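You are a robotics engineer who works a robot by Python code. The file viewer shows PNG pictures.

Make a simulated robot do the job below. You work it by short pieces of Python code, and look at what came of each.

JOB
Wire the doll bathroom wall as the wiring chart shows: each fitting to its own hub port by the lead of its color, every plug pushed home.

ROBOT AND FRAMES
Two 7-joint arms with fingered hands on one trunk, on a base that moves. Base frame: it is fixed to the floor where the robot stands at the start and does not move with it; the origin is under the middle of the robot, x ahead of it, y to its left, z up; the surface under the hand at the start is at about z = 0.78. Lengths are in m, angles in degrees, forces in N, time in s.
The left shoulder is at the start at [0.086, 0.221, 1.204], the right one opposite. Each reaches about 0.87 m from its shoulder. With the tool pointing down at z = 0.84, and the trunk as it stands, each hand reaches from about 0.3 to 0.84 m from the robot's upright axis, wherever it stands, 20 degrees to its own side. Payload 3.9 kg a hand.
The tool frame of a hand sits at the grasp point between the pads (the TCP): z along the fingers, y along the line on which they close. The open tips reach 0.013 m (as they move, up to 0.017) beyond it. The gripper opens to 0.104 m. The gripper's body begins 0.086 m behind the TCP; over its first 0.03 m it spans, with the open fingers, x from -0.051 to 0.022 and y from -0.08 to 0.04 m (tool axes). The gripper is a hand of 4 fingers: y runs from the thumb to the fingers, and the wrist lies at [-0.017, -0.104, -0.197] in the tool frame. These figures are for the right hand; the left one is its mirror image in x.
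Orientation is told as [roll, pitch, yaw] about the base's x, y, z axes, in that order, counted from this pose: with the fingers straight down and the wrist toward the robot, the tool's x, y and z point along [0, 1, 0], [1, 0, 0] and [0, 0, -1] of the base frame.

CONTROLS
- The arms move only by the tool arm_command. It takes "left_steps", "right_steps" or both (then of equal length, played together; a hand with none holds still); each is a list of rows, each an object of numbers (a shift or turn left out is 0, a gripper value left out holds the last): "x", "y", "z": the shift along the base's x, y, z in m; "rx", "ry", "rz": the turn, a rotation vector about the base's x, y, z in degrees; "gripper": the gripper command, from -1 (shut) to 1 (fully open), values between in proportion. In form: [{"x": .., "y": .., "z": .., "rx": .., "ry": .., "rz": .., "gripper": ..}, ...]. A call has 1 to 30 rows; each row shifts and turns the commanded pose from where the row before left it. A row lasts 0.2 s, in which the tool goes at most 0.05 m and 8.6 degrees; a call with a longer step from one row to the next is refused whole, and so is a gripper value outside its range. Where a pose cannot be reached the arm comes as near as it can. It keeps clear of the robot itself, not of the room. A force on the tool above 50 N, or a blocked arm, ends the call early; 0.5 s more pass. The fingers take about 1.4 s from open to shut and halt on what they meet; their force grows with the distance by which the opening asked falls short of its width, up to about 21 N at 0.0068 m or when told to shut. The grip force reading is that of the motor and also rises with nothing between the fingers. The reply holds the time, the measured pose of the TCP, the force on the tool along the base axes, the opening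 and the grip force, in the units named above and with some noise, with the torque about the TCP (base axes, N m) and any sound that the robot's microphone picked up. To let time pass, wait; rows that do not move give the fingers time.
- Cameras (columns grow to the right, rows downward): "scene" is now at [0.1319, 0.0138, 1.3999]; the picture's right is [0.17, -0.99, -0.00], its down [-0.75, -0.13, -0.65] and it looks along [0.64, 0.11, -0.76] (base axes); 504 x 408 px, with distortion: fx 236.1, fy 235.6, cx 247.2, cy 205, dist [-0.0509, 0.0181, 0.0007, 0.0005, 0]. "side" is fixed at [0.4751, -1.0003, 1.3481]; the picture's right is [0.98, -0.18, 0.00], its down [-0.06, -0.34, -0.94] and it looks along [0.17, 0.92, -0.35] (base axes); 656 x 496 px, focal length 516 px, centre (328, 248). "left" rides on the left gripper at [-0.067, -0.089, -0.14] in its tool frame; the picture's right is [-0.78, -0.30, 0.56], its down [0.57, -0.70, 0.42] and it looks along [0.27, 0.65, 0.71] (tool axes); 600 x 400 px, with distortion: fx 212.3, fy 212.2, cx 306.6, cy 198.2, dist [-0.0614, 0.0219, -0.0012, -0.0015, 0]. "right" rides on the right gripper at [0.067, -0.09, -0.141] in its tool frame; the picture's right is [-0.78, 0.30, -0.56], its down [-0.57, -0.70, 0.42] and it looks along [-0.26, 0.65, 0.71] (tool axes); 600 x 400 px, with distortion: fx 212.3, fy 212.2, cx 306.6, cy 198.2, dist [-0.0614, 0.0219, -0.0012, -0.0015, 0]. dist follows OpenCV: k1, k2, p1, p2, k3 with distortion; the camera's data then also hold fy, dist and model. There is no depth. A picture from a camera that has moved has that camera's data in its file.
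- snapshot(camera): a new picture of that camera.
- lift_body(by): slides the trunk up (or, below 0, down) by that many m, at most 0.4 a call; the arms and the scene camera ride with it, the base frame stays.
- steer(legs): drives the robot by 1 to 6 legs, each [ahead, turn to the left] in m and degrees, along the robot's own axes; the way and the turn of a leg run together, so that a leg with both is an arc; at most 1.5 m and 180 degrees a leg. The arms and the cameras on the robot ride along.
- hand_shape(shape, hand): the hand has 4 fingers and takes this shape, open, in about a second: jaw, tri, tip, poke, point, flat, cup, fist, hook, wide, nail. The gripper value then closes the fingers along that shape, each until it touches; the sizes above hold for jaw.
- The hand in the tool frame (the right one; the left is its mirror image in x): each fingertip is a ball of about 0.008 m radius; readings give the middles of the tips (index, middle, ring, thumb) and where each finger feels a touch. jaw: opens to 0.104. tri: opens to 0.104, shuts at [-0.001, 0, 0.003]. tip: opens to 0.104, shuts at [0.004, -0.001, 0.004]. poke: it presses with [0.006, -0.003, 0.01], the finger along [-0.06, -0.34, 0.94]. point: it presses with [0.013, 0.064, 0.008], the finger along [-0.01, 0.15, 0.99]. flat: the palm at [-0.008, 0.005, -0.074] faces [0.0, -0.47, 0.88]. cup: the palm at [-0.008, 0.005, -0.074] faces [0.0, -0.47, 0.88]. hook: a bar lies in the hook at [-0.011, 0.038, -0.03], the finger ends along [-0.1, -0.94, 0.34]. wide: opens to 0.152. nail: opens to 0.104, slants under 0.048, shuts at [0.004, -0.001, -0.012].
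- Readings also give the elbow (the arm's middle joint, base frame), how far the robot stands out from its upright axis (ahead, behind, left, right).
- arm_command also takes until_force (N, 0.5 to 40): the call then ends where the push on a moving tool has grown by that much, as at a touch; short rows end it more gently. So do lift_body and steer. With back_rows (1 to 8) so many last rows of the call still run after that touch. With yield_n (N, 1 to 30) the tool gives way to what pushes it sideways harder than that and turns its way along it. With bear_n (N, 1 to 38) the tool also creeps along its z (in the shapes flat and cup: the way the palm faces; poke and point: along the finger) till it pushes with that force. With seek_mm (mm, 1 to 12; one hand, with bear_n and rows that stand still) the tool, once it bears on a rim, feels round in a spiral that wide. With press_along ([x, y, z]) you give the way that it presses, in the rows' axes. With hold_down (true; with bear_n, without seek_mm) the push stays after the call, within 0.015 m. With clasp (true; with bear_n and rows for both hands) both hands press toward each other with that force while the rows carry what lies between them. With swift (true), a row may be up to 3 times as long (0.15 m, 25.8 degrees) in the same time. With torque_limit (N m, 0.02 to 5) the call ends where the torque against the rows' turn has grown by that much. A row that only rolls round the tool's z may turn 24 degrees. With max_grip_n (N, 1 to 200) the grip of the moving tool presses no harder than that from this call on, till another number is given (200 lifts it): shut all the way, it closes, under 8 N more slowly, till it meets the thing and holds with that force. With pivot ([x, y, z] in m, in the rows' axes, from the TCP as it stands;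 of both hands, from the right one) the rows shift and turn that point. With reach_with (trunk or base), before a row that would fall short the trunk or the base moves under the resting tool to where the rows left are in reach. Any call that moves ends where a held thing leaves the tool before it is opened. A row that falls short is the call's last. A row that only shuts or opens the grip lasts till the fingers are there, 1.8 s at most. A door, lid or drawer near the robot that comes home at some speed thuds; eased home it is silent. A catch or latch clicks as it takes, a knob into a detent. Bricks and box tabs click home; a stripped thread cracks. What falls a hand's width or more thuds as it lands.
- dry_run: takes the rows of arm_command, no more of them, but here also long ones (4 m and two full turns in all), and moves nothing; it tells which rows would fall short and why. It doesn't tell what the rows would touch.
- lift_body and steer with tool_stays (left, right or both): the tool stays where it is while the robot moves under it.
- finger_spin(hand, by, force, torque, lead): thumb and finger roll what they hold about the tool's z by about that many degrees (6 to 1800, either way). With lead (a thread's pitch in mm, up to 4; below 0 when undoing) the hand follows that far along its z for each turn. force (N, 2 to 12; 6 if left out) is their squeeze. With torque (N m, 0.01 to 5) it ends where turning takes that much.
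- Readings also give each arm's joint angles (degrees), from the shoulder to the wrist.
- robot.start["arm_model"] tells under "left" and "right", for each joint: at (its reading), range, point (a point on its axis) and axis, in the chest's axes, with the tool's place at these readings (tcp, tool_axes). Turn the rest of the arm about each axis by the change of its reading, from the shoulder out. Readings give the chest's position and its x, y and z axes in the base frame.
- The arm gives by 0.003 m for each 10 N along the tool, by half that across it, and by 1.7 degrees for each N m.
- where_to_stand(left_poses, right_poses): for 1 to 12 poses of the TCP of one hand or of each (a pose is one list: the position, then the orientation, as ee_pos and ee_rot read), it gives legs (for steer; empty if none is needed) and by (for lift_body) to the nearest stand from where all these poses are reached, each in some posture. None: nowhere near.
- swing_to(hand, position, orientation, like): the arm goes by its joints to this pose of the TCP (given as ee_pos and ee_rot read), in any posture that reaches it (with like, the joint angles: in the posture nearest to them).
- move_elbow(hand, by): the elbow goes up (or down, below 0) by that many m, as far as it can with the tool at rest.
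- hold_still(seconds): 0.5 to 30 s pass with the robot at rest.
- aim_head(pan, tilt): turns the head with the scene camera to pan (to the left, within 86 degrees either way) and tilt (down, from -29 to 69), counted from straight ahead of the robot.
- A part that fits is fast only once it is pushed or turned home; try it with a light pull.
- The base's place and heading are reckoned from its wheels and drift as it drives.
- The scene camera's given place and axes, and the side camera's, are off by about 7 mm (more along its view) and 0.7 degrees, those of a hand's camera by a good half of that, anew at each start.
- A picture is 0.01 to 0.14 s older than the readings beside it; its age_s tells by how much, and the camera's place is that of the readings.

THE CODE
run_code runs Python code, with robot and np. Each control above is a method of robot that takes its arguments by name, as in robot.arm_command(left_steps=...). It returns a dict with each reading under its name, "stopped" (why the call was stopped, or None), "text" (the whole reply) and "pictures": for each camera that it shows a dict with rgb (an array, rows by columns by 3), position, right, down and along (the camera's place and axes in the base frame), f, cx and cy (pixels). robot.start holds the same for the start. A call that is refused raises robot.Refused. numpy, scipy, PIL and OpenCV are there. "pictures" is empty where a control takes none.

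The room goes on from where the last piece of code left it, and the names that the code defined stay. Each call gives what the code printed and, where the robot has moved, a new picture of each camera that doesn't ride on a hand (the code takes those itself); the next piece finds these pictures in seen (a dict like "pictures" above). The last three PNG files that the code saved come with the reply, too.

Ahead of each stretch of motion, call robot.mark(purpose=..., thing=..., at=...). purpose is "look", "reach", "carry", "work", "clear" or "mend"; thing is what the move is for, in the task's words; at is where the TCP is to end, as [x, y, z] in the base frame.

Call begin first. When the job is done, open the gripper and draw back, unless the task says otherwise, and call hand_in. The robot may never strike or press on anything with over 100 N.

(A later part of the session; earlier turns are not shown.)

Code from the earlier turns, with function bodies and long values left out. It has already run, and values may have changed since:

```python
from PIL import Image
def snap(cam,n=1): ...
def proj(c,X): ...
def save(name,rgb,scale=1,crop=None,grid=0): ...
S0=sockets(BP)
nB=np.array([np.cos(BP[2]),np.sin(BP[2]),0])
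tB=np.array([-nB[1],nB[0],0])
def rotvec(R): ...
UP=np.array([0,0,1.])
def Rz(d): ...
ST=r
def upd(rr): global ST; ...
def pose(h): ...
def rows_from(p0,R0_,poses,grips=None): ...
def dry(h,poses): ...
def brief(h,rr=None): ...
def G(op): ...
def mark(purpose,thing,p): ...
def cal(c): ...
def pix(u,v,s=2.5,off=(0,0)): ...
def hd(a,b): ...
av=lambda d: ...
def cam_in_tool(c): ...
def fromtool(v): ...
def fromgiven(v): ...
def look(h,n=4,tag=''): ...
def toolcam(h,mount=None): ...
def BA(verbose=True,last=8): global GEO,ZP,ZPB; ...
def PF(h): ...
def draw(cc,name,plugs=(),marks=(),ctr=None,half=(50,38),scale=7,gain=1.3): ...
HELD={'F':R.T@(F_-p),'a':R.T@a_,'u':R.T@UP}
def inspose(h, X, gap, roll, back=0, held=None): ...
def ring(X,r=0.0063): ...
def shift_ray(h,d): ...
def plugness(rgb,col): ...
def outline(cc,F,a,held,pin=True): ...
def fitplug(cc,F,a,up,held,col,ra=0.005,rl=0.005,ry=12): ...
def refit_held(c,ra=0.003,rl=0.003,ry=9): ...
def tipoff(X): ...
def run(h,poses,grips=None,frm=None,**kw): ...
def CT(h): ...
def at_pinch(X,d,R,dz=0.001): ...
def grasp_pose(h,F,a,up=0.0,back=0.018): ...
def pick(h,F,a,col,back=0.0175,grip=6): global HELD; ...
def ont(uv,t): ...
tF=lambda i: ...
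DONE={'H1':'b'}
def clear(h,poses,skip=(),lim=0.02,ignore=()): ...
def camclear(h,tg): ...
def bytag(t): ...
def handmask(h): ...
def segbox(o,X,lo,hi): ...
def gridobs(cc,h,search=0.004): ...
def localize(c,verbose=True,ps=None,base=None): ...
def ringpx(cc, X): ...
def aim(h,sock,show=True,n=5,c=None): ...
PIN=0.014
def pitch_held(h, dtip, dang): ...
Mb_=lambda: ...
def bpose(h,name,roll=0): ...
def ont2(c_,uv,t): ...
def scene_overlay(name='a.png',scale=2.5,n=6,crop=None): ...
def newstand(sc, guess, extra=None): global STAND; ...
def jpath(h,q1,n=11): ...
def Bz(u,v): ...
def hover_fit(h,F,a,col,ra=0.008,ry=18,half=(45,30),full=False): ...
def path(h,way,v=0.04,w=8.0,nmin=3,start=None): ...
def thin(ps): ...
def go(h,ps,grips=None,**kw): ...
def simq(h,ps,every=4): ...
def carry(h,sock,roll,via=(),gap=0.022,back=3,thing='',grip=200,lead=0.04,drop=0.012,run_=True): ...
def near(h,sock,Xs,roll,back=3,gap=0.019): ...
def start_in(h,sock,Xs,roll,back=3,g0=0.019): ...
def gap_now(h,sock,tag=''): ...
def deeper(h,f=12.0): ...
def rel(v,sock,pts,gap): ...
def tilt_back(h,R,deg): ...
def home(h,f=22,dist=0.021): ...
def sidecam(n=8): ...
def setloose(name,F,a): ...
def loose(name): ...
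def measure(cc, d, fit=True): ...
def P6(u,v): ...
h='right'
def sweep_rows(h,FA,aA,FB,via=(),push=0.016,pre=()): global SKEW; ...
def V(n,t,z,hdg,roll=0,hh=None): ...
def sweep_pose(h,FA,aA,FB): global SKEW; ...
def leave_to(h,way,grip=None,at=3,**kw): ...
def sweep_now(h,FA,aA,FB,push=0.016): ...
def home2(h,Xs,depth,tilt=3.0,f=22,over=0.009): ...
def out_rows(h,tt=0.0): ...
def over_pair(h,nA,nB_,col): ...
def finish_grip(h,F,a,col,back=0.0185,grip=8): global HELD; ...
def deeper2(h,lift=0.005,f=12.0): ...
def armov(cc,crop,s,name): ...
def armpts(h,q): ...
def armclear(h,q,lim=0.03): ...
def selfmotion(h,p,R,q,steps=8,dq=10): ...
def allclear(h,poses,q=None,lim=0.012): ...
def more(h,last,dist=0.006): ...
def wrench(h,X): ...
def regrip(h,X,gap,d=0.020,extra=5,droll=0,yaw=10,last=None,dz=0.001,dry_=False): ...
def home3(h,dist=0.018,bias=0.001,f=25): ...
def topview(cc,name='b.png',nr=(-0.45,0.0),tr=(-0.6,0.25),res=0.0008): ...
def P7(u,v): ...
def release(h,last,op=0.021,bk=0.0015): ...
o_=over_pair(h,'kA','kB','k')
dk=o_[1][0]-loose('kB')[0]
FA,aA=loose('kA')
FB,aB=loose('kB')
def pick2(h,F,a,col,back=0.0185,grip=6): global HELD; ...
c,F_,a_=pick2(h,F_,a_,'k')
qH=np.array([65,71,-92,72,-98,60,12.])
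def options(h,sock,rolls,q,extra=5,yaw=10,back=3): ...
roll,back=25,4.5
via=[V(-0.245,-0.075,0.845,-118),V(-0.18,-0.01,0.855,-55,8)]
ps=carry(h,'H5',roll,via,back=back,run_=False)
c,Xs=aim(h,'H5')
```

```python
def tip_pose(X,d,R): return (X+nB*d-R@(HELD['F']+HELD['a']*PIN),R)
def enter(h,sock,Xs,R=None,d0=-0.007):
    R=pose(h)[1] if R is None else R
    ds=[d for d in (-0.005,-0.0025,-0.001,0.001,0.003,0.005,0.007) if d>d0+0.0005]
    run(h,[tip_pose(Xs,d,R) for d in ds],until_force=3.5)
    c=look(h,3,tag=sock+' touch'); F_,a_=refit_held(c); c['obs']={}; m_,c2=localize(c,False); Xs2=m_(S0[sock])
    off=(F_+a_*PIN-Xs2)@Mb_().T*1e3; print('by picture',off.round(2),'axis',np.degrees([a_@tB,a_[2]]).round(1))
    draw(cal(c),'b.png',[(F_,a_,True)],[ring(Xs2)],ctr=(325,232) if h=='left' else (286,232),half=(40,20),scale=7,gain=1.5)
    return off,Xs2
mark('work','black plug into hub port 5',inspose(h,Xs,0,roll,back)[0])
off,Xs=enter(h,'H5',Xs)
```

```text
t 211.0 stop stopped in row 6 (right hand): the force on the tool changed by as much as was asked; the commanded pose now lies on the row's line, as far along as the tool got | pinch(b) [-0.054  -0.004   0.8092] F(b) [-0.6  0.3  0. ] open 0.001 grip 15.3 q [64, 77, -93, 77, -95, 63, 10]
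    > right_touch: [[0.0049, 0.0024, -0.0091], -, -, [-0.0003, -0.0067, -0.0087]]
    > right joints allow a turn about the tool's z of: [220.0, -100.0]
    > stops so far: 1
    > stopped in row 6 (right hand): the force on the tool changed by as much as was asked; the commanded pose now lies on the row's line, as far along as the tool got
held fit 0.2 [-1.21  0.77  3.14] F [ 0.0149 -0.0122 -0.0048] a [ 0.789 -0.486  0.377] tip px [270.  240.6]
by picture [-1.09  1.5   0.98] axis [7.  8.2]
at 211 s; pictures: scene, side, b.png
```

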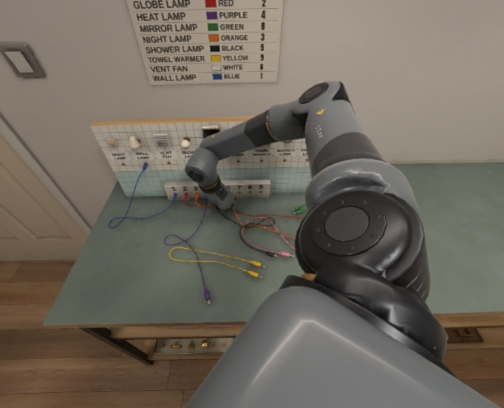

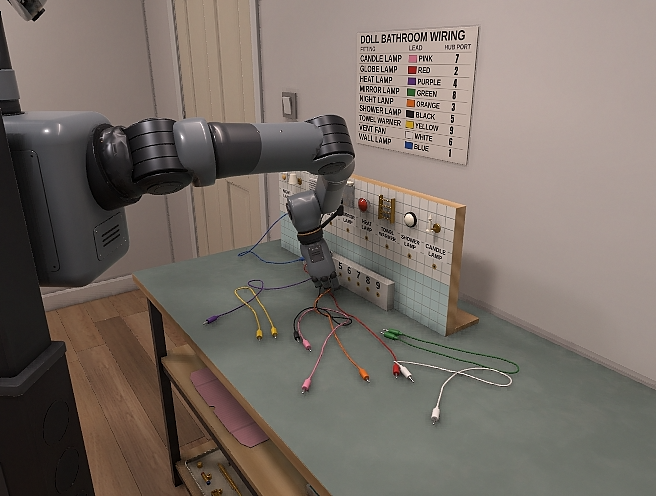

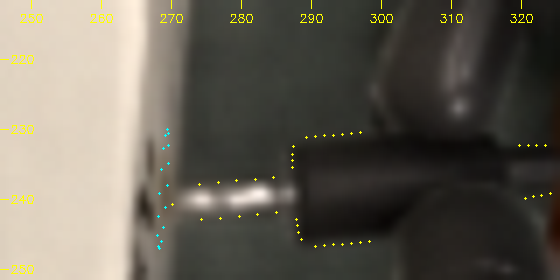

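```python
def reenter(h,sock,off,dz=0.0,gain=1.2):
    p,R=pose(h); u=R@HELD['u']; u=u-nB*(u@nB); u/=np.linalg.norm(u)
    lat=-(tB*off[1]+UP*off[2])*1e-3*gain+u*dz
    run(h,[(p+lat*s+nB*d,R) for s,d in ((0.6,-0.0012),(1,-0.0005),(1,0.0015),(1,0.0035),(1,0.0055),(1,0.0075),(1,0.009))],until_force=3.5)
    c=look(h,3,tag=sock+' touch'); F_,a_=refit_held(c); c['obs']={}; m_,c2=localize(c,False); Xs2=m_(S0[sock])
    off=(F_+a_*PIN-Xs2)@Mb_().T*1e3; print('by picture',off.round(2),'axis',np.degrees([a_@tB,a_[2]]).round(1))
    draw(cal(c),'b.png',[(F_,a_,True)],[ring(Xs2)],ctr=(325,232) if h=='left' else (286,232),half=(40,20),scale=7,gain=1.5)
    return off,Xs2
off,Xs=reenter(h,'H5',off)
```

```text
t 212.5 stop stopped in row 5 (right hand): the force on the tool changed by as much as was asked; the commanded pose now lies on the row's line, as far along as the tool got | pinch(b) [-0.0557 -0.0061  0.8073] F(b) [-0.4 -1.   0.6] open 0.0012 grip 13.7 q [63, 77, -93, 77, -95, 63, 10]
    > right_touch: [[0.0052, 0.0022, -0.0111], -, -, [-0.0002, -0.007, -0.0099]]
    > right joints allow a turn about the tool's z of: [220.0, -100.0]
    > stops so far: 1
    > stopped in row 5 (right hand): the force on the tool changed by as much as was asked; the commanded pose now lies on the row's line, as far along as the tool got
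held fit 0.18 [ 0.05  0.04 -0.92] F [ 0.0149 -0.0122 -0.0048] a [ 0.796 -0.472  0.379] tip px [269.9 240.4]
by picture [-0.91 -1.02 -1.03] axis [6.2 7.8]
at 213 s; pictures: scene, side, b.png
```

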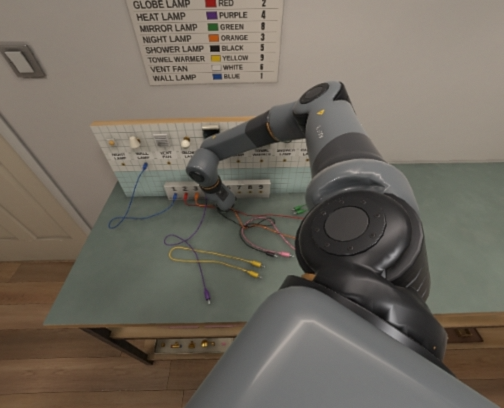

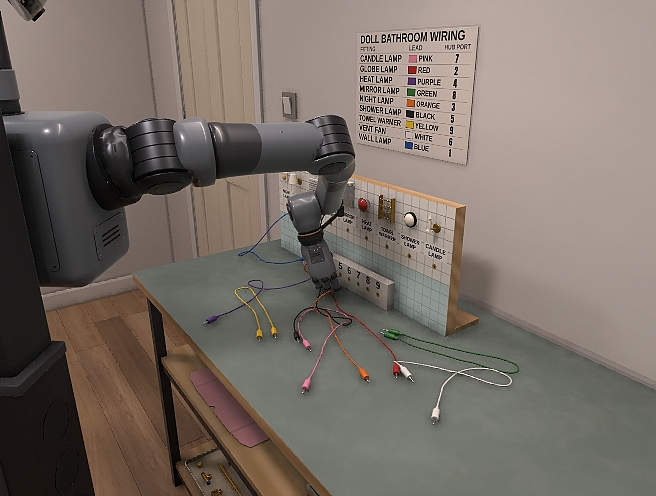

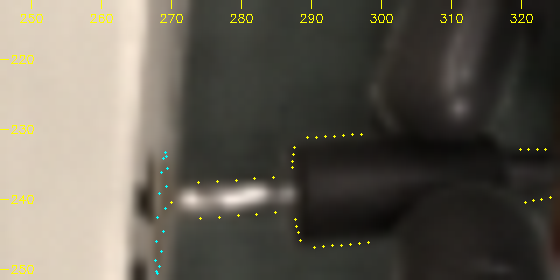

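```python
c=look(h,12,tag='H5 close'); cc=cal(c)
im=(np.clip(cc['rgb']/255,0,1)**0.6*255*1.15); save('b.png',im,14,(255,220,330,260),10)
sc_=sidecam(16); save('a.png',(np.clip(sc_['rgb']/255,0,1)**0.7*255),16,(305,255,360,300),10)
s2=snap('scene',16); save('c.png',(np.clip(s2['rgb']/255,0,1)**0.7*255),16,(195,180,250,220),10)
print(proj(sc_,Xs))
```

```text
[[339.06318111 273.70976664]]
at 213 s; pictures: b.png, a.png, c.png
```

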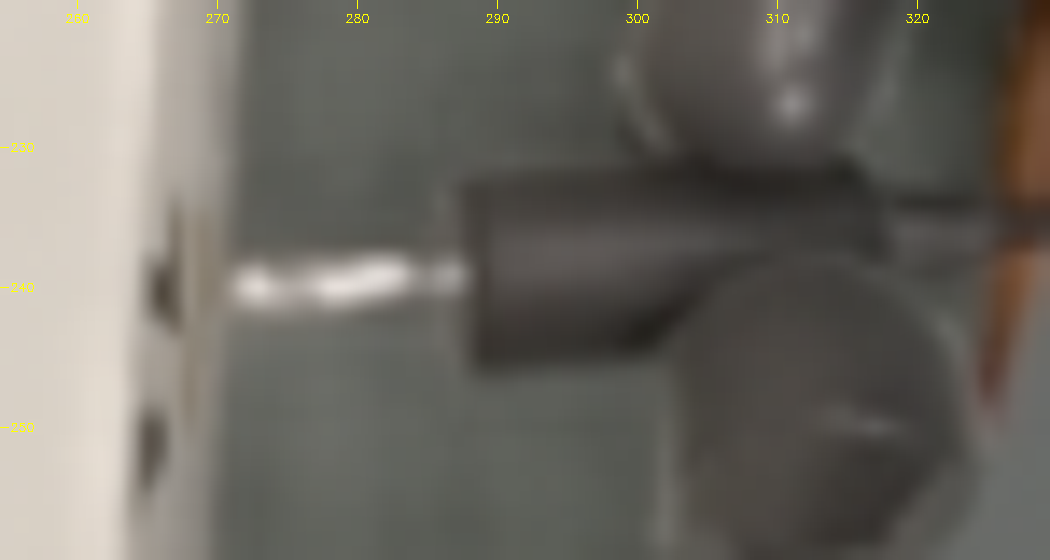

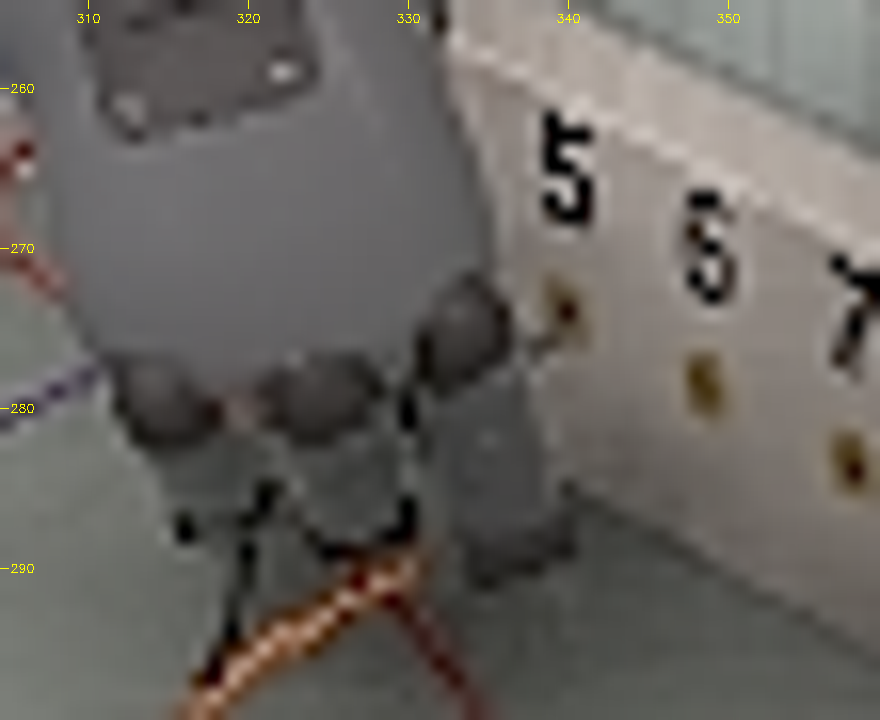

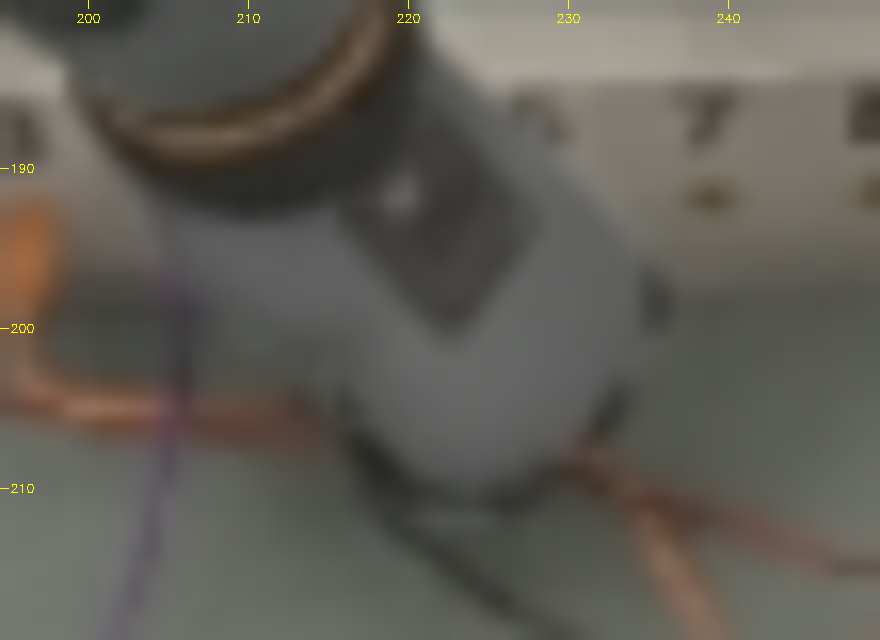

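```python
def sidezoom(X,name='a.png',half=(22,16),s=18,n=12):
    sc_=sidecam(n); u,v=proj(sc_,X)[0]; save(name,(np.clip(sc_['rgb']/255,0,1)**0.7*255),s,(int(u)-half[0],int(v)-half[1],int(u)+half[0],int(v)+half[1]),5); print('side px',np.round([u,v],1)); return sc_
off,Xs=reenter(h,'H5',np.array([-0.9,-1.1,-2.9]),gain=1.0); sidezoom(Xs);
```

```text
t 214.3 stop stopped in row 6 (right hand): the force on the tool changed by as much as was asked; the commanded pose now lies on the row's line, as far along as the tool got | pinch(b) [-0.0525 -0.0048  0.8101] F(b) [-0.8 -0.2  0.7] open 0.0012 grip 13.8 q [63, 77, -93, 77, -94, 63, 10]
    > right_touch: [[0.0046, 0.0018, -0.0096], -, -, [-0.0003, -0.0069, -0.0099]]
    > right joints allow a turn about the tool's z of: [230.0, -100.0]
    > stops so far: 1
    > stopped in row 6 (right hand): the force on the tool changed by as much as was asked; the commanded pose now lies on the row's line, as far along as the tool got
held fit 0.21 [ 0.01 -0.24 -0.94] F [ 0.015  -0.012  -0.0048] a [ 0.804 -0.457  0.38 ] tip px [269.9 239.8]
by picture [ 1.42 -0.14  2.12] axis [5.6 7.4]
side px [339.3 273.8]
at 214 s; pictures: scene, side, b.png, a.png
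```

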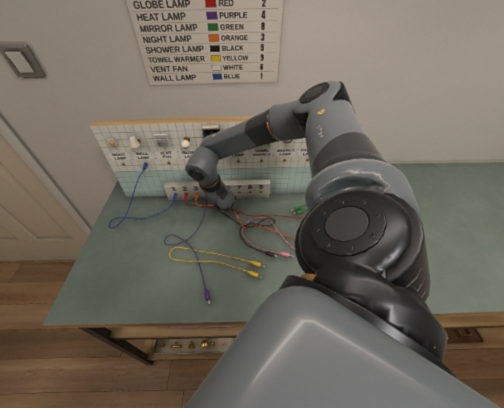

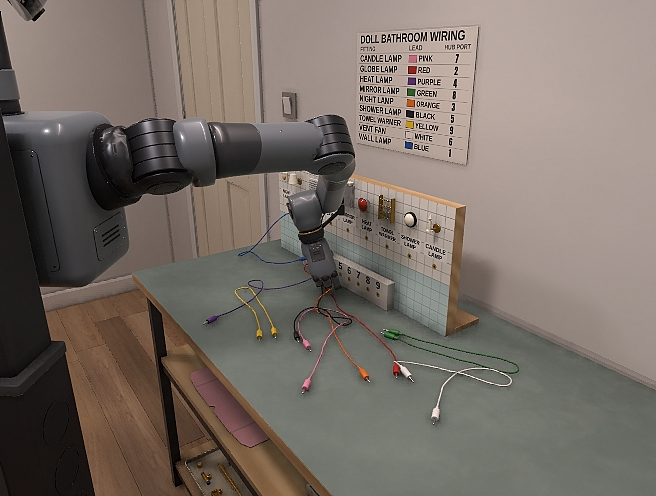

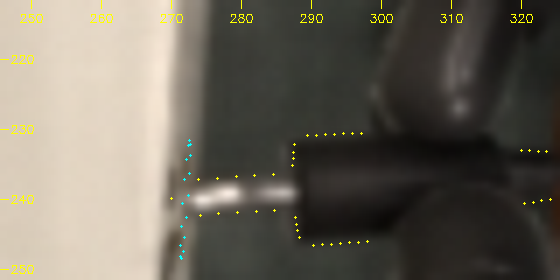

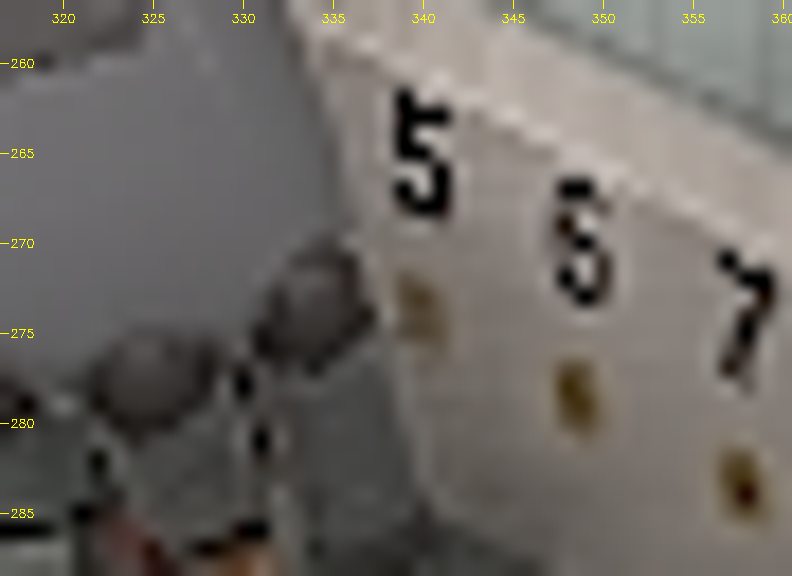

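```python
def deeper3(h,lift=0.004,tilt=0.0,f=10.0,dist=0.012):
    p,R=pose(h); u=R@HELD['u']; u=u-nB*(u@nB); u/=np.linalg.norm(u); l=np.cross(u,nB)
    a=R@HELD['a']; lat=l*(a@l)*0.028; pc=p+R@CT(h); ps=[]
    for d,s in ((0.08,0.4),(0.25,0.8),(0.42,1),(0.58,1),(0.75,1),(0.88,1),(1,1)):
        R2=tilt_back(h,R,tilt*s); ps.append((pc+nB*d*dist+(u*lift+lat)*s-R2@CT(h),R2))
    cl=allclear(h,[(ps[-1][0]-nB*(dist-0.008),ps[-1][1])],lim=0.008); print('lat',round(lat@l*1e3,1),cl)
    rr=run(h,ps,until_force=f); return None if rr['stopped'] else ps[-1]
last=deeper3(h,0.004,1.5); g,Xs2,im=gap_now(h,'H5'); Image.fromarray(im).save('b.png'); wrench(h,Xs2+nB*0.004)
regrip(h,Xs2,g,extra=3,yaw=8,last=last,dry_=True)
```

```text
lat 4.0 {'hub': (6, 'tIP'), 'mirror': (6, 'cam2')}
t 216.4 stop stopped in row 7 (right hand): the force on the tool changed by as much as was asked; the commanded pose now lies on the row's line, as far along as the tool got | pinch(b) [-0.0469 -0.0032  0.8149] F(b) [-3.7 -0.5 -1.9] open 0.0004 grip 21.1 q [64, 77, -93, 76, -95, 64, 10]
    > right_touch: [[0.0048, 0.0031, -0.0088], -, -, [-0.0011, -0.006, -0.01]]
    > right joints allow a turn about the tool's z of: [230.0, -100.0]
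    > stops so far: 1
    > stopped in row 7 (right hand): the force on the tool changed by as much as was asked; the commanded pose now lies on the row's line, as far along as the tool got
gap mm 8.4 fit 0.25 [-3.4 -0.9  6.3]
F(b) [-3.7 -0.5 -1.9] M about pin [-0.018  0.006 -0.061] index [-25.2 -12.1  -1.5] thumb [-31.3   4.9   6.5]
{'table': (8, 'rPIP'), 'hub': (-1, 'tIP'), 'mirror': (11, 'cam2'), 'plugH4': (11, 'thb')}
at 216 s; pictures: scene, side, b.png
```

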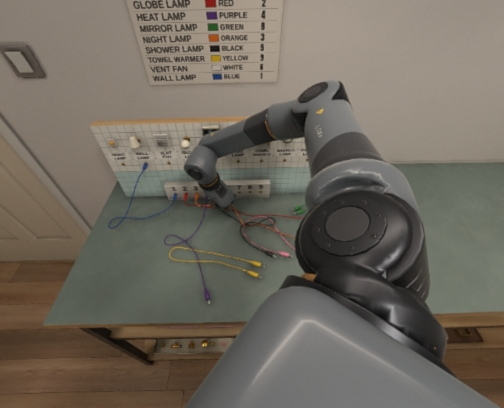

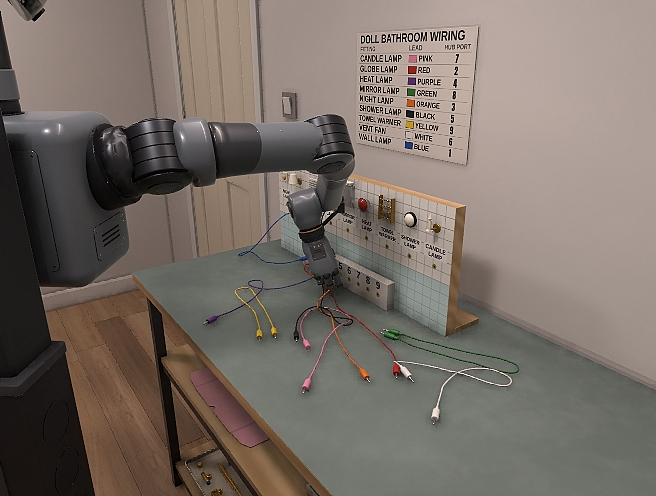

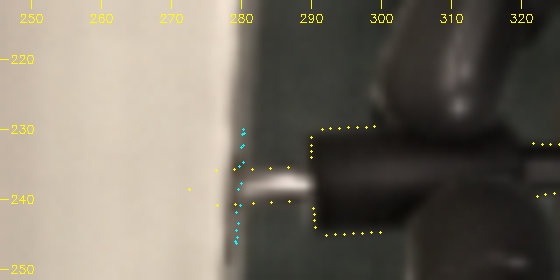

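```python
regrip(h,Xs2,g,extra=3,yaw=9,last=last)
g,Xs2,im=gap_now(h,'H5'); Image.fromarray(im).save('b.png'); wrench(h,Xs2+nB*0.004)
```

```text
{'table': (8, 'rPIP'), 'hub': (-2, 'tIP'), 'mirror': (11, 'cam2'), 'plugH4': (11, 'thb')}
t 219.2 stop None | pinch(b) [-0.0517  0.0009  0.8132] F(b) [-0.   0.2 -0.3] open 0.007 grip 9.5 q [65, 74, -93, 76, -98, 66, 23]
    > right_touch: [[0.0057, 0.003, -0.0119], -, -, [0.0032, -0.0082, -0.0102]]
    > right joints allow a turn about the tool's z of: [210.0, -120.0]
    > stops so far: 1
gap mm 7.9 fit 0.26 [-2.9  0.6 -2.7]
F(b) [-0.   0.2 -0.3] M about pin [ 0.009  0.01  -0.006] index [-32.6  -9.5  -1.5] thumb [-30.2  11.8   6.7]
at 219 s; pictures: scene, side, b.png
```

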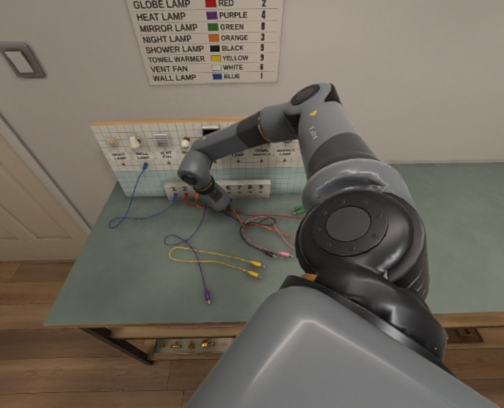

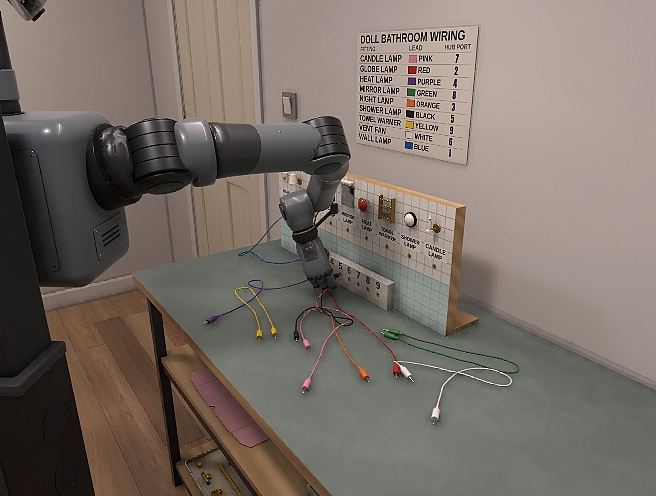

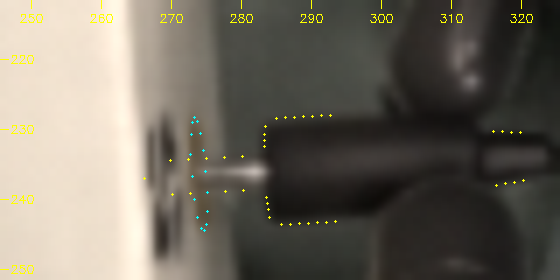

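```python
rr,last=home3(h,dist=g+0.012,bias=0.0003)
g,Xs2,im=gap_now(h,'H5'); Image.fromarray(im).save('b.png'); wrench(h,Xs2+nB*0.004)
```

```text
t 220.9 stop None | pinch(b) [-0.0416  0.0011  0.8134] F(b) [-18.8  -4.4   0.9] open 0.0048 grip 20.8 q [64, 73, -93, 73, -97, 66, 20]
    > right_touch: [[0.0044, 0.0047, -0.0097], -, -, [-0.002, -0.0043, -0.0119]]
    > right joints allow a turn about the tool's z of: [210.0, -120.0]
    > stops so far: 1
gap mm 5.9 fit 0.23 [-0.9  0.2 -2.1]
F(b) [-18.8  -4.4   0.9] M about pin [-0.024  0.123  0.064] index [-23.1 -10.7  -2.7] thumb [-26.5  10.1   6. ]
at 221 s; pictures: scene, side, b.png
```

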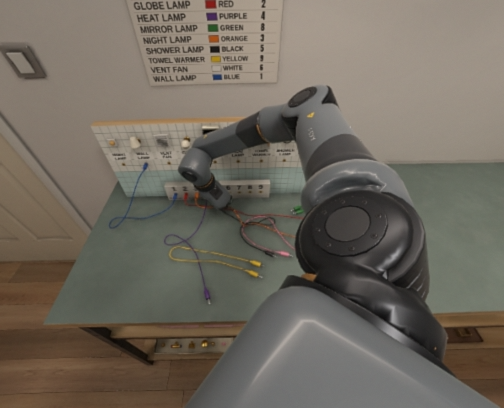

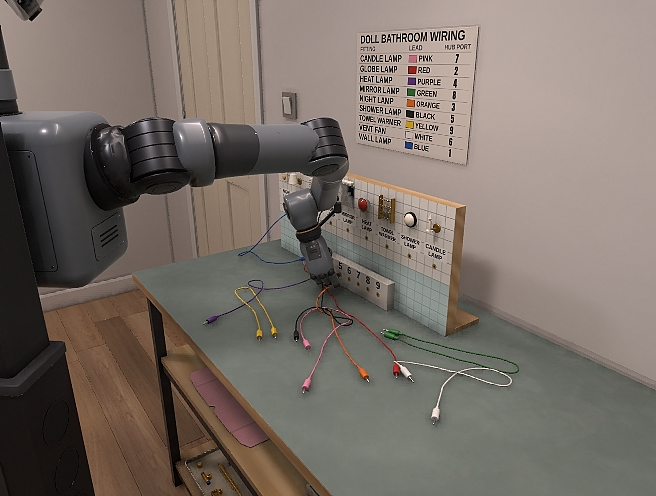

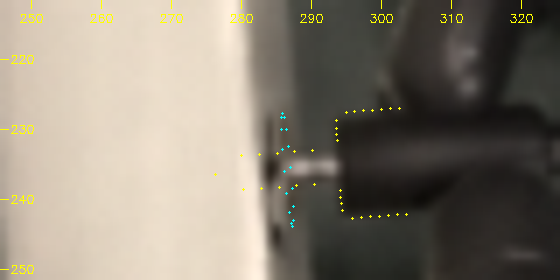

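```python
def unjam(h,last,X,dist=0.003,k=0.00045):
    p,R=pose(h); F=np.array(ST[h+'_ft_force']); M=np.array(ST[h+'_wrist_torque'])+np.cross(p-(X+nB*0.004),F)
    lat=np.cross(nB,M)/0.025*k; print('shift mm',(Mb_()@lat*1e3).round(1))
    ps=[(last[0]+lat+nB*dist*s,last[1]) for s in (0.3,1)]
    rr=run(h,ps,frm=last); return rr,ps[-1]
rr,last=unjam(h,last,Xs2,0.002)
g,Xs2,im=gap_now(h,'H5'); Image.fromarray(im).save('b.png'); wrench(h,Xs2+nB*0.004)
```

```text
shift mm [ 0.  -1.2  2.2]
t 221.8 stop None | pinch(b) [-3.810e-02 -1.000e-04  8.125e-01] F(b) [-12.8  -1.3  -2.3] open 0.0041 grip 20.8 q [64, 73, -93, 72, -97, 66, 19]
    > right_touch: [[0.0052, 0.0038, -0.0102], -, -, [-0.0017, -0.0053, -0.0105]]
    > right joints allow a turn about the tool's z of: [210.0, -120.0]
    > heard: snap
    > stops so far: 1
gap mm -1.3 fit 0.26 [ 6.3 -0.3 -0.9]
F(b) [-12.8  -1.3  -2.3] M about pin [ 0.024  0.034 -0.003] index [-18.3 -11.4  -1.7] thumb [-21.8   9.8   6.3]
at 222 s; pictures: scene, side, b.png
```

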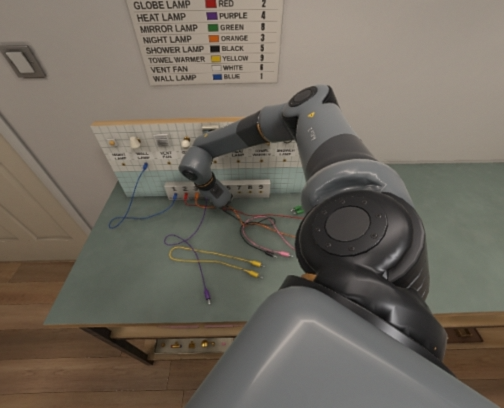

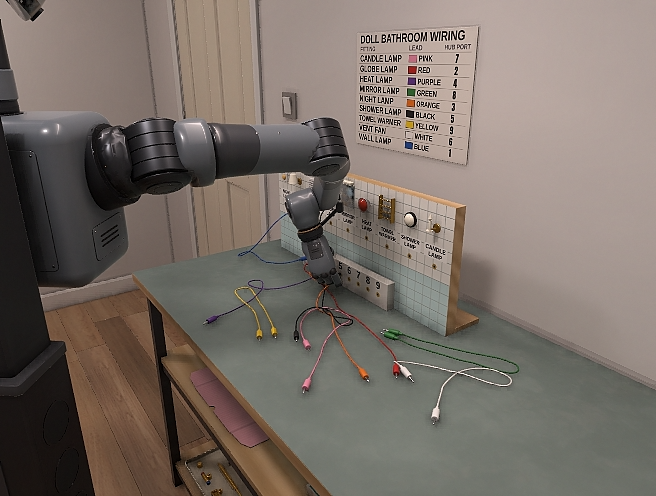

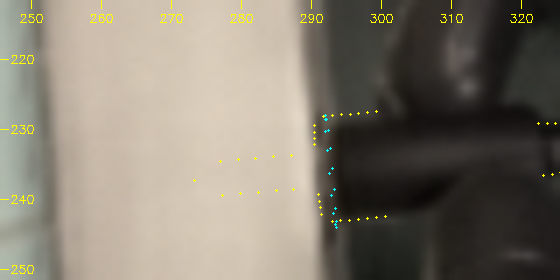

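```python
DONE['H5']='k'
sc_=sidecam(); topview(sc_,'a.png')
o_=measure(sc_,{'wB':(np.array([436,407.]),np.array([433,423.]))}); draw(sc_,'b.png',o_,half=(30,22),scale=9)
F,a=loose('wB')
way=[V(-0.14,-0.06,0.868,-28,10),V(-0.19,-0.32,0.875,-90),grasp_pose(h,F,a,0.045),grasp_pose(h,F,a,0.02)]
ps,gr=leave_to(h,way); print(len(ps),allclear(h,ps)); print(dry(h,thin(ps))[:200]); simq(h,ps)
```

```text
wB [-0.221 -0.531] -144 0.49 [ 1.7  0.4 -1.1]
24 {'hub': (-2, 'tIP'), 'mirror': (12, 'cam2'), 'candle': (11, 'wrist'), 'plugH5': (2, 'mDIP'), 'A_candle': (0, 'disc')}
every row is in reach
right fingertips at the last pose, as now bent (base frame): [[0.781, -0.326, 0.812], [0.81, -0.306, 0.848], [0.827, -0.294, 0.847], [0.803, -0.33, 0.812]]
3 [64, 78, -90, 85, -101, 70, 27] 0.0 el [-0.24 -0.24  1.21] wr [-0.16  0.04  1.03]
7 [64, 85, -90, 90, -86, 88, 36] 0.0 el [-0.24 -0.27  1.23] wr [-0.16  0.02  1.06]
11 [53, 100, -90, 92, -71, 87, 45] 0.0 el [-0.28 -0.34  1.25] wr [-0.12 -0.11  1.05]
15 [35, 113, -92, 86, -49, 79, 42] 0.0 el [-0.31 -0.38  1.28] wr [-0.08 -0.28  1.05]
19 [14, 113, -98, 73, -16, 77, 33] 0.0 el [-0.32 -0.39  1.28] wr [-0.08 -0.46  1.04]
23 [-5, 97, -95, 51, 6, 83, 31] 0.0 el [-0.32 -0.41  1.2 ] wr [-0.1  -0.57  0.98]
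at 222 s; pictures: scene, side, a.png, b.png
```

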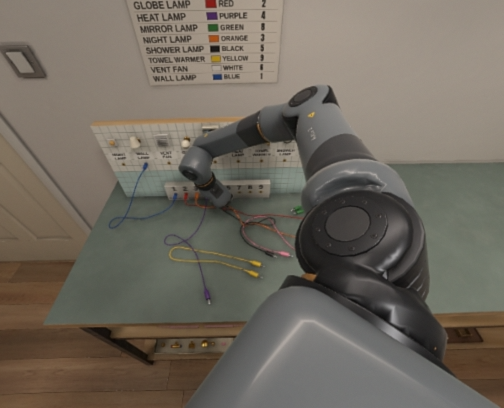

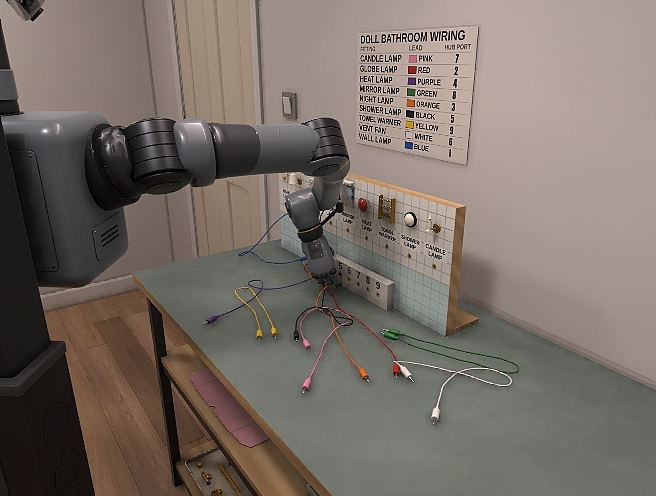

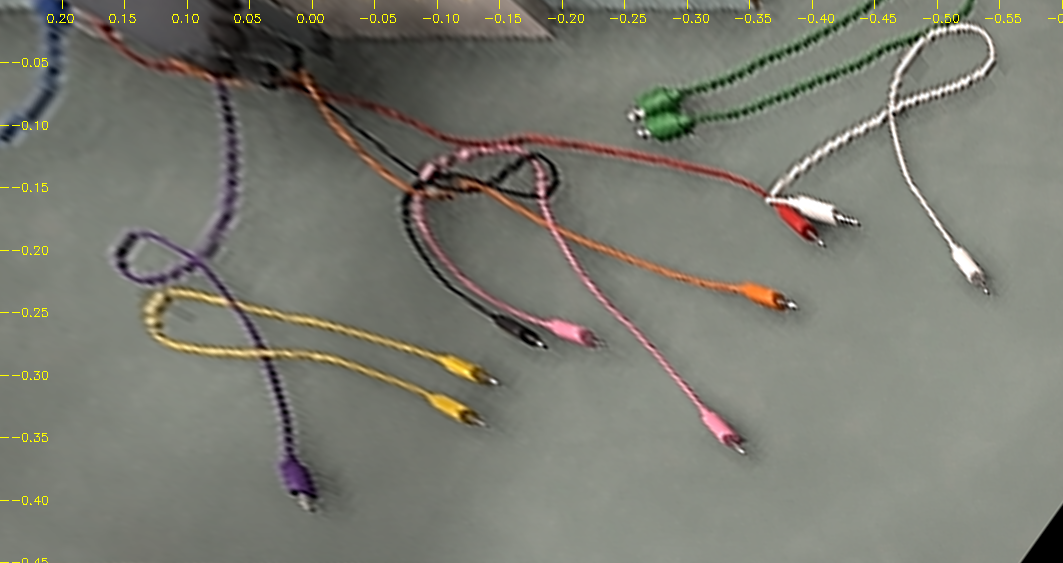

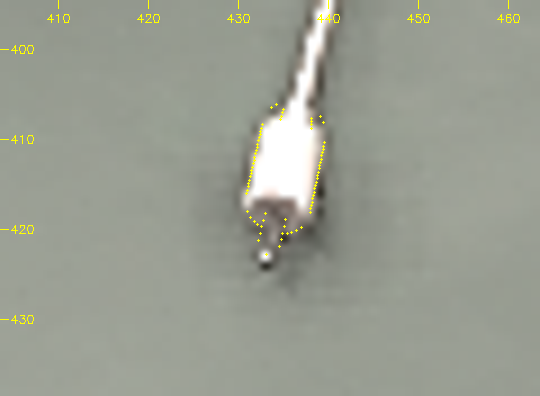

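```python
way=[V(-0.17,-0.05,0.868,-25,10),V(-0.26,-0.32,0.875,-85),grasp_pose(h,F,a,0.045),grasp_pose(h,F,a,0.02)]
ps,gr=leave_to(h,way); print(len(ps),allclear(h,ps[4:],lim=0.04))
mark('clear','black lead, hub port 5',ps[3][0]); release(h,last)
ps,gr=leave_to(h,way)
mark('reach','white lead',grasp_pose(h,F,a)[0])
go(h,ps,gr)
c,F_,a_=hover_fit(h,F,a,'w',full=True)
```

```text
24 {'table': (20, 'rPIP')}
t 223.4 stop None | pinch(b) [-0.0399  0.0013  0.8124] F(b) [0.1 1.  1.8] open 0.0223 grip 0.0 q [64, 74, -93, 74, -98, 66, 21]
    > right_touch: [-, -, -, [0.0046, -0.0449, -0.0126]]
    > right joints allow a turn about the tool's z of: [210.0, -120.0]
    > stops so far: 1
t 228.7 stop None | pinch(b) [-0.2095 -0.5191  0.8095] F(b) [ 0.2 -0.4  0.1] open 0.0215 grip 0.1 q [16, 96, -124, 54, 16, 82, 26]
    > right joints allow a turn about the tool's z of: [90.0, -230.0]
    > stops so far: 1
plug fit 0.34 [-0.6 -0.5  1.1] face(b) [-0.2212 -0.5298  0.786 ] heading(b) -142.9
at 229 s; pictures: scene, side, b.png, a.png
```

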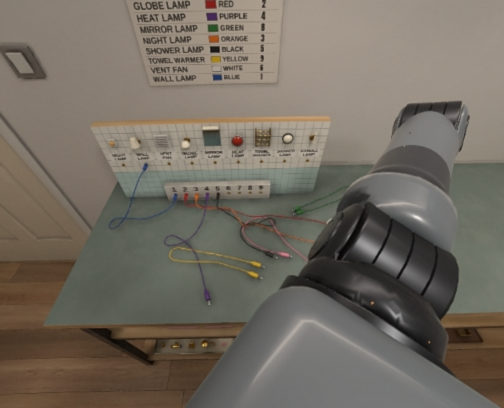

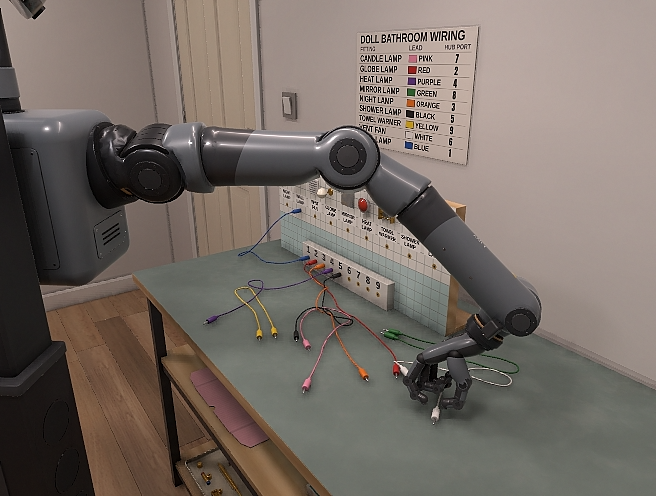

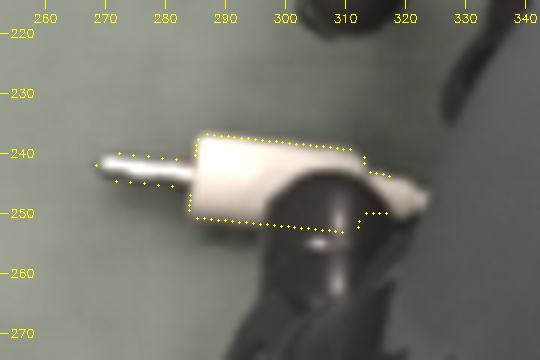

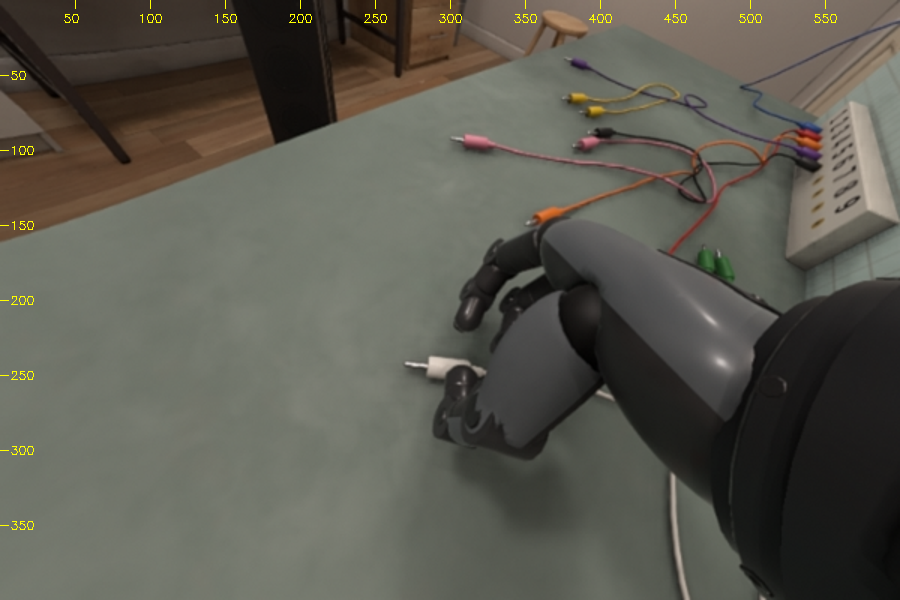

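```python
c,F_,a_=pick2(h,F_,a_,'w',back=0.018)
pitch_held(h,0.001,0)
options(h,'H6',(16,20,24,28),np.array([64,77,-94,79,-95,63,12.]),extra=4,yaw=8,back=4)
```

```text
down z 0.7896 [[0.0033, 0.021, -0.0047], None, None, None]
t 231.3 stop None | pinch(b) [-0.2046 -0.5193  0.7894] F(b) [ 0.8 -0.2  2.9] open 0.0087 grip 5.2 q [14, 92, -123, 48, 17, 83, 26]
    > right_touch: [[0.0062, 0.0035, -0.0107], -, -, [-0.0017, -0.0081, -0.0069]]
    > right joints allow a turn about the tool's z of: [80.0, -240.0]
    > stops so far: 1
held fit 0.46 [ 1.21 -0.54  0.85] F [ 0.0197 -0.007  -0.0012] a [ 0.877 -0.283  0.389] tip px [265.7 229.3]
16 {'board': (11, 'cam2'), 'hub': (11, 'tIP'), 'mirror': (7, 'cam2'), 'plugH5': (8, 'tIP')} 
    push {'table': (10, 'rPIP'), 'hub': (-1, 'tIP'), 'mirror': (8, 'cam2'), 'plugH5': (5, 'tIP')}
20 {'table': (11, 'iDIP'), 'board': (11, 'cam2'), 'hub': (11, 'tIP'), 'mirror': (8, 'cam2'), 'plugH5': (10, 'tIP')} 
    push {'table': (8, 'rPIP'), 'hub': (-1, 'tIP'), 'mirror': (11, 'cam2'), 'plugH5': (7, 'tIP')}
24 {'table': (9, 'iDIP'), 'board': (11, 'cam2'), 'hub': (11, 'tIP')} 
    push {'table': (7, 'rPIP'), 'hub': (0, 'tIP'), 'plugH5': (10, 'tIP')}
28 {'table': (6, 'iDIP'), 'board': (11, 'cam2'), 'hub': (11, 'tIP'), 'heat': (2, 'cam2'), 'A_heat': (8, 'disc')} 
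    push {'table': (5, 'rPIP'), 'hub': (0, 'tIP'), 'heat': (7, 'cam2')}
at 231 s; pictures: scene, side, b.png
```

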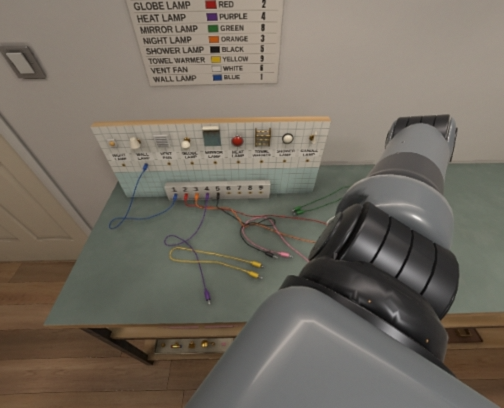

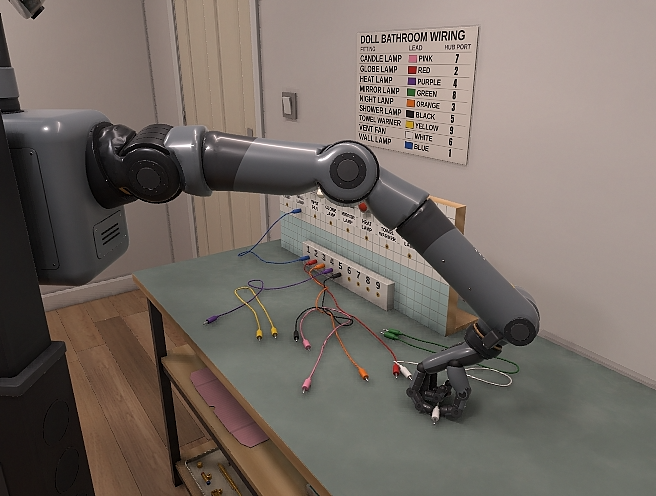

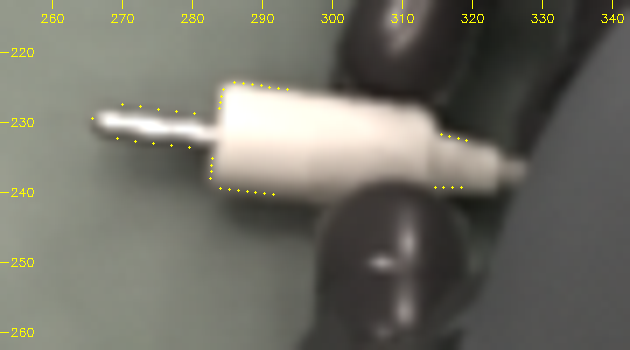

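```python
roll,back=23,4
via=[V(-0.24,-0.47,0.85,-120),V(-0.25,-0.33,0.875,-80),V(-0.19,-0.12,0.865,-30,10)]
ps=carry(h,'H6',roll,via,back=back,run_=False); cl=allclear(h,ps[2:-3],lim=0.03); print(cl)
assert not any(k.startswith('A_') and v[0]<20 for k,v in cl.items())
tg=carry(h,'H6',roll,via,back=back,thing='white lead to hub port 6',grip=7)
c,Xs=aim(h,'H6'); save('a.png',c['rgb'],1.5,grid=50); sidezoom(Xs,'c.png');
```

```text
24 path {'table': (9, 'iDIP'), 'plugH5': (12, 'tIP')} | in {'table': (10, 'iDIP'), 'board': (13, 'cam2'), 'hub': (13, 'tIP'), 'mirror': (13, 'cam2'), 'heat': (17, 'cam2'), 'plugH5': (9, 'tIP')}
every row is in reach
right fingertips at the last pose, as now bent (base frame): [[0.725, 0.152, 0.805], [0.697, 0.146, 0.833], [0.676, 0.146, 0.836], [0.716, 0.172, 0.815]]
{'table': (29, 'rPIP')}
24 path {'table': (9, 'iDIP'), 'plugH5': (12, 'tIP')} | in {'table': (10, 'iDIP'), 'board': (13, 'cam2'), 'hub': (13, 'tIP'), 'mirror': (13, 'cam2'), 'heat': (17, 'cam2'), 'plugH5': (9, 'tIP')}
t 236.6 stop None | pinch(b) [-0.0647 -0.0394  0.8094] F(b) [ 0.2 -0.2  0.1] open 0.0041 grip 3.6 q [50, 83, -78, 85, -104, 66, 9]
    > right_touch: [[0.0053, 0.0029, -0.0102], -, -, [0.0024, -0.0081, -0.009]]
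    > right joints allow a turn about the tool's z of: [230.0, -80.0]
    > stops so far: 1
held fit 0.46 [0.22 2.75 4.36] F [ 0.0194 -0.0103 -0.0023] a [ 0.851 -0.355  0.386] tip px [264.7 233.9]
loc ['F5'] lines 63 inl 57 shift(b) [ 0.32 -1.45  0.16] rot [ 0.07 -0.11 -0.03] res 0.84
tip - socket [-6.89  1.59 -0.2 ] axis [4.  5.8] ring off (np.float64(0.85), np.float64(-0.41))
side px [348.1 278.6]
at 237 s; pictures: scene, side, b.png, a.png, c.png
```

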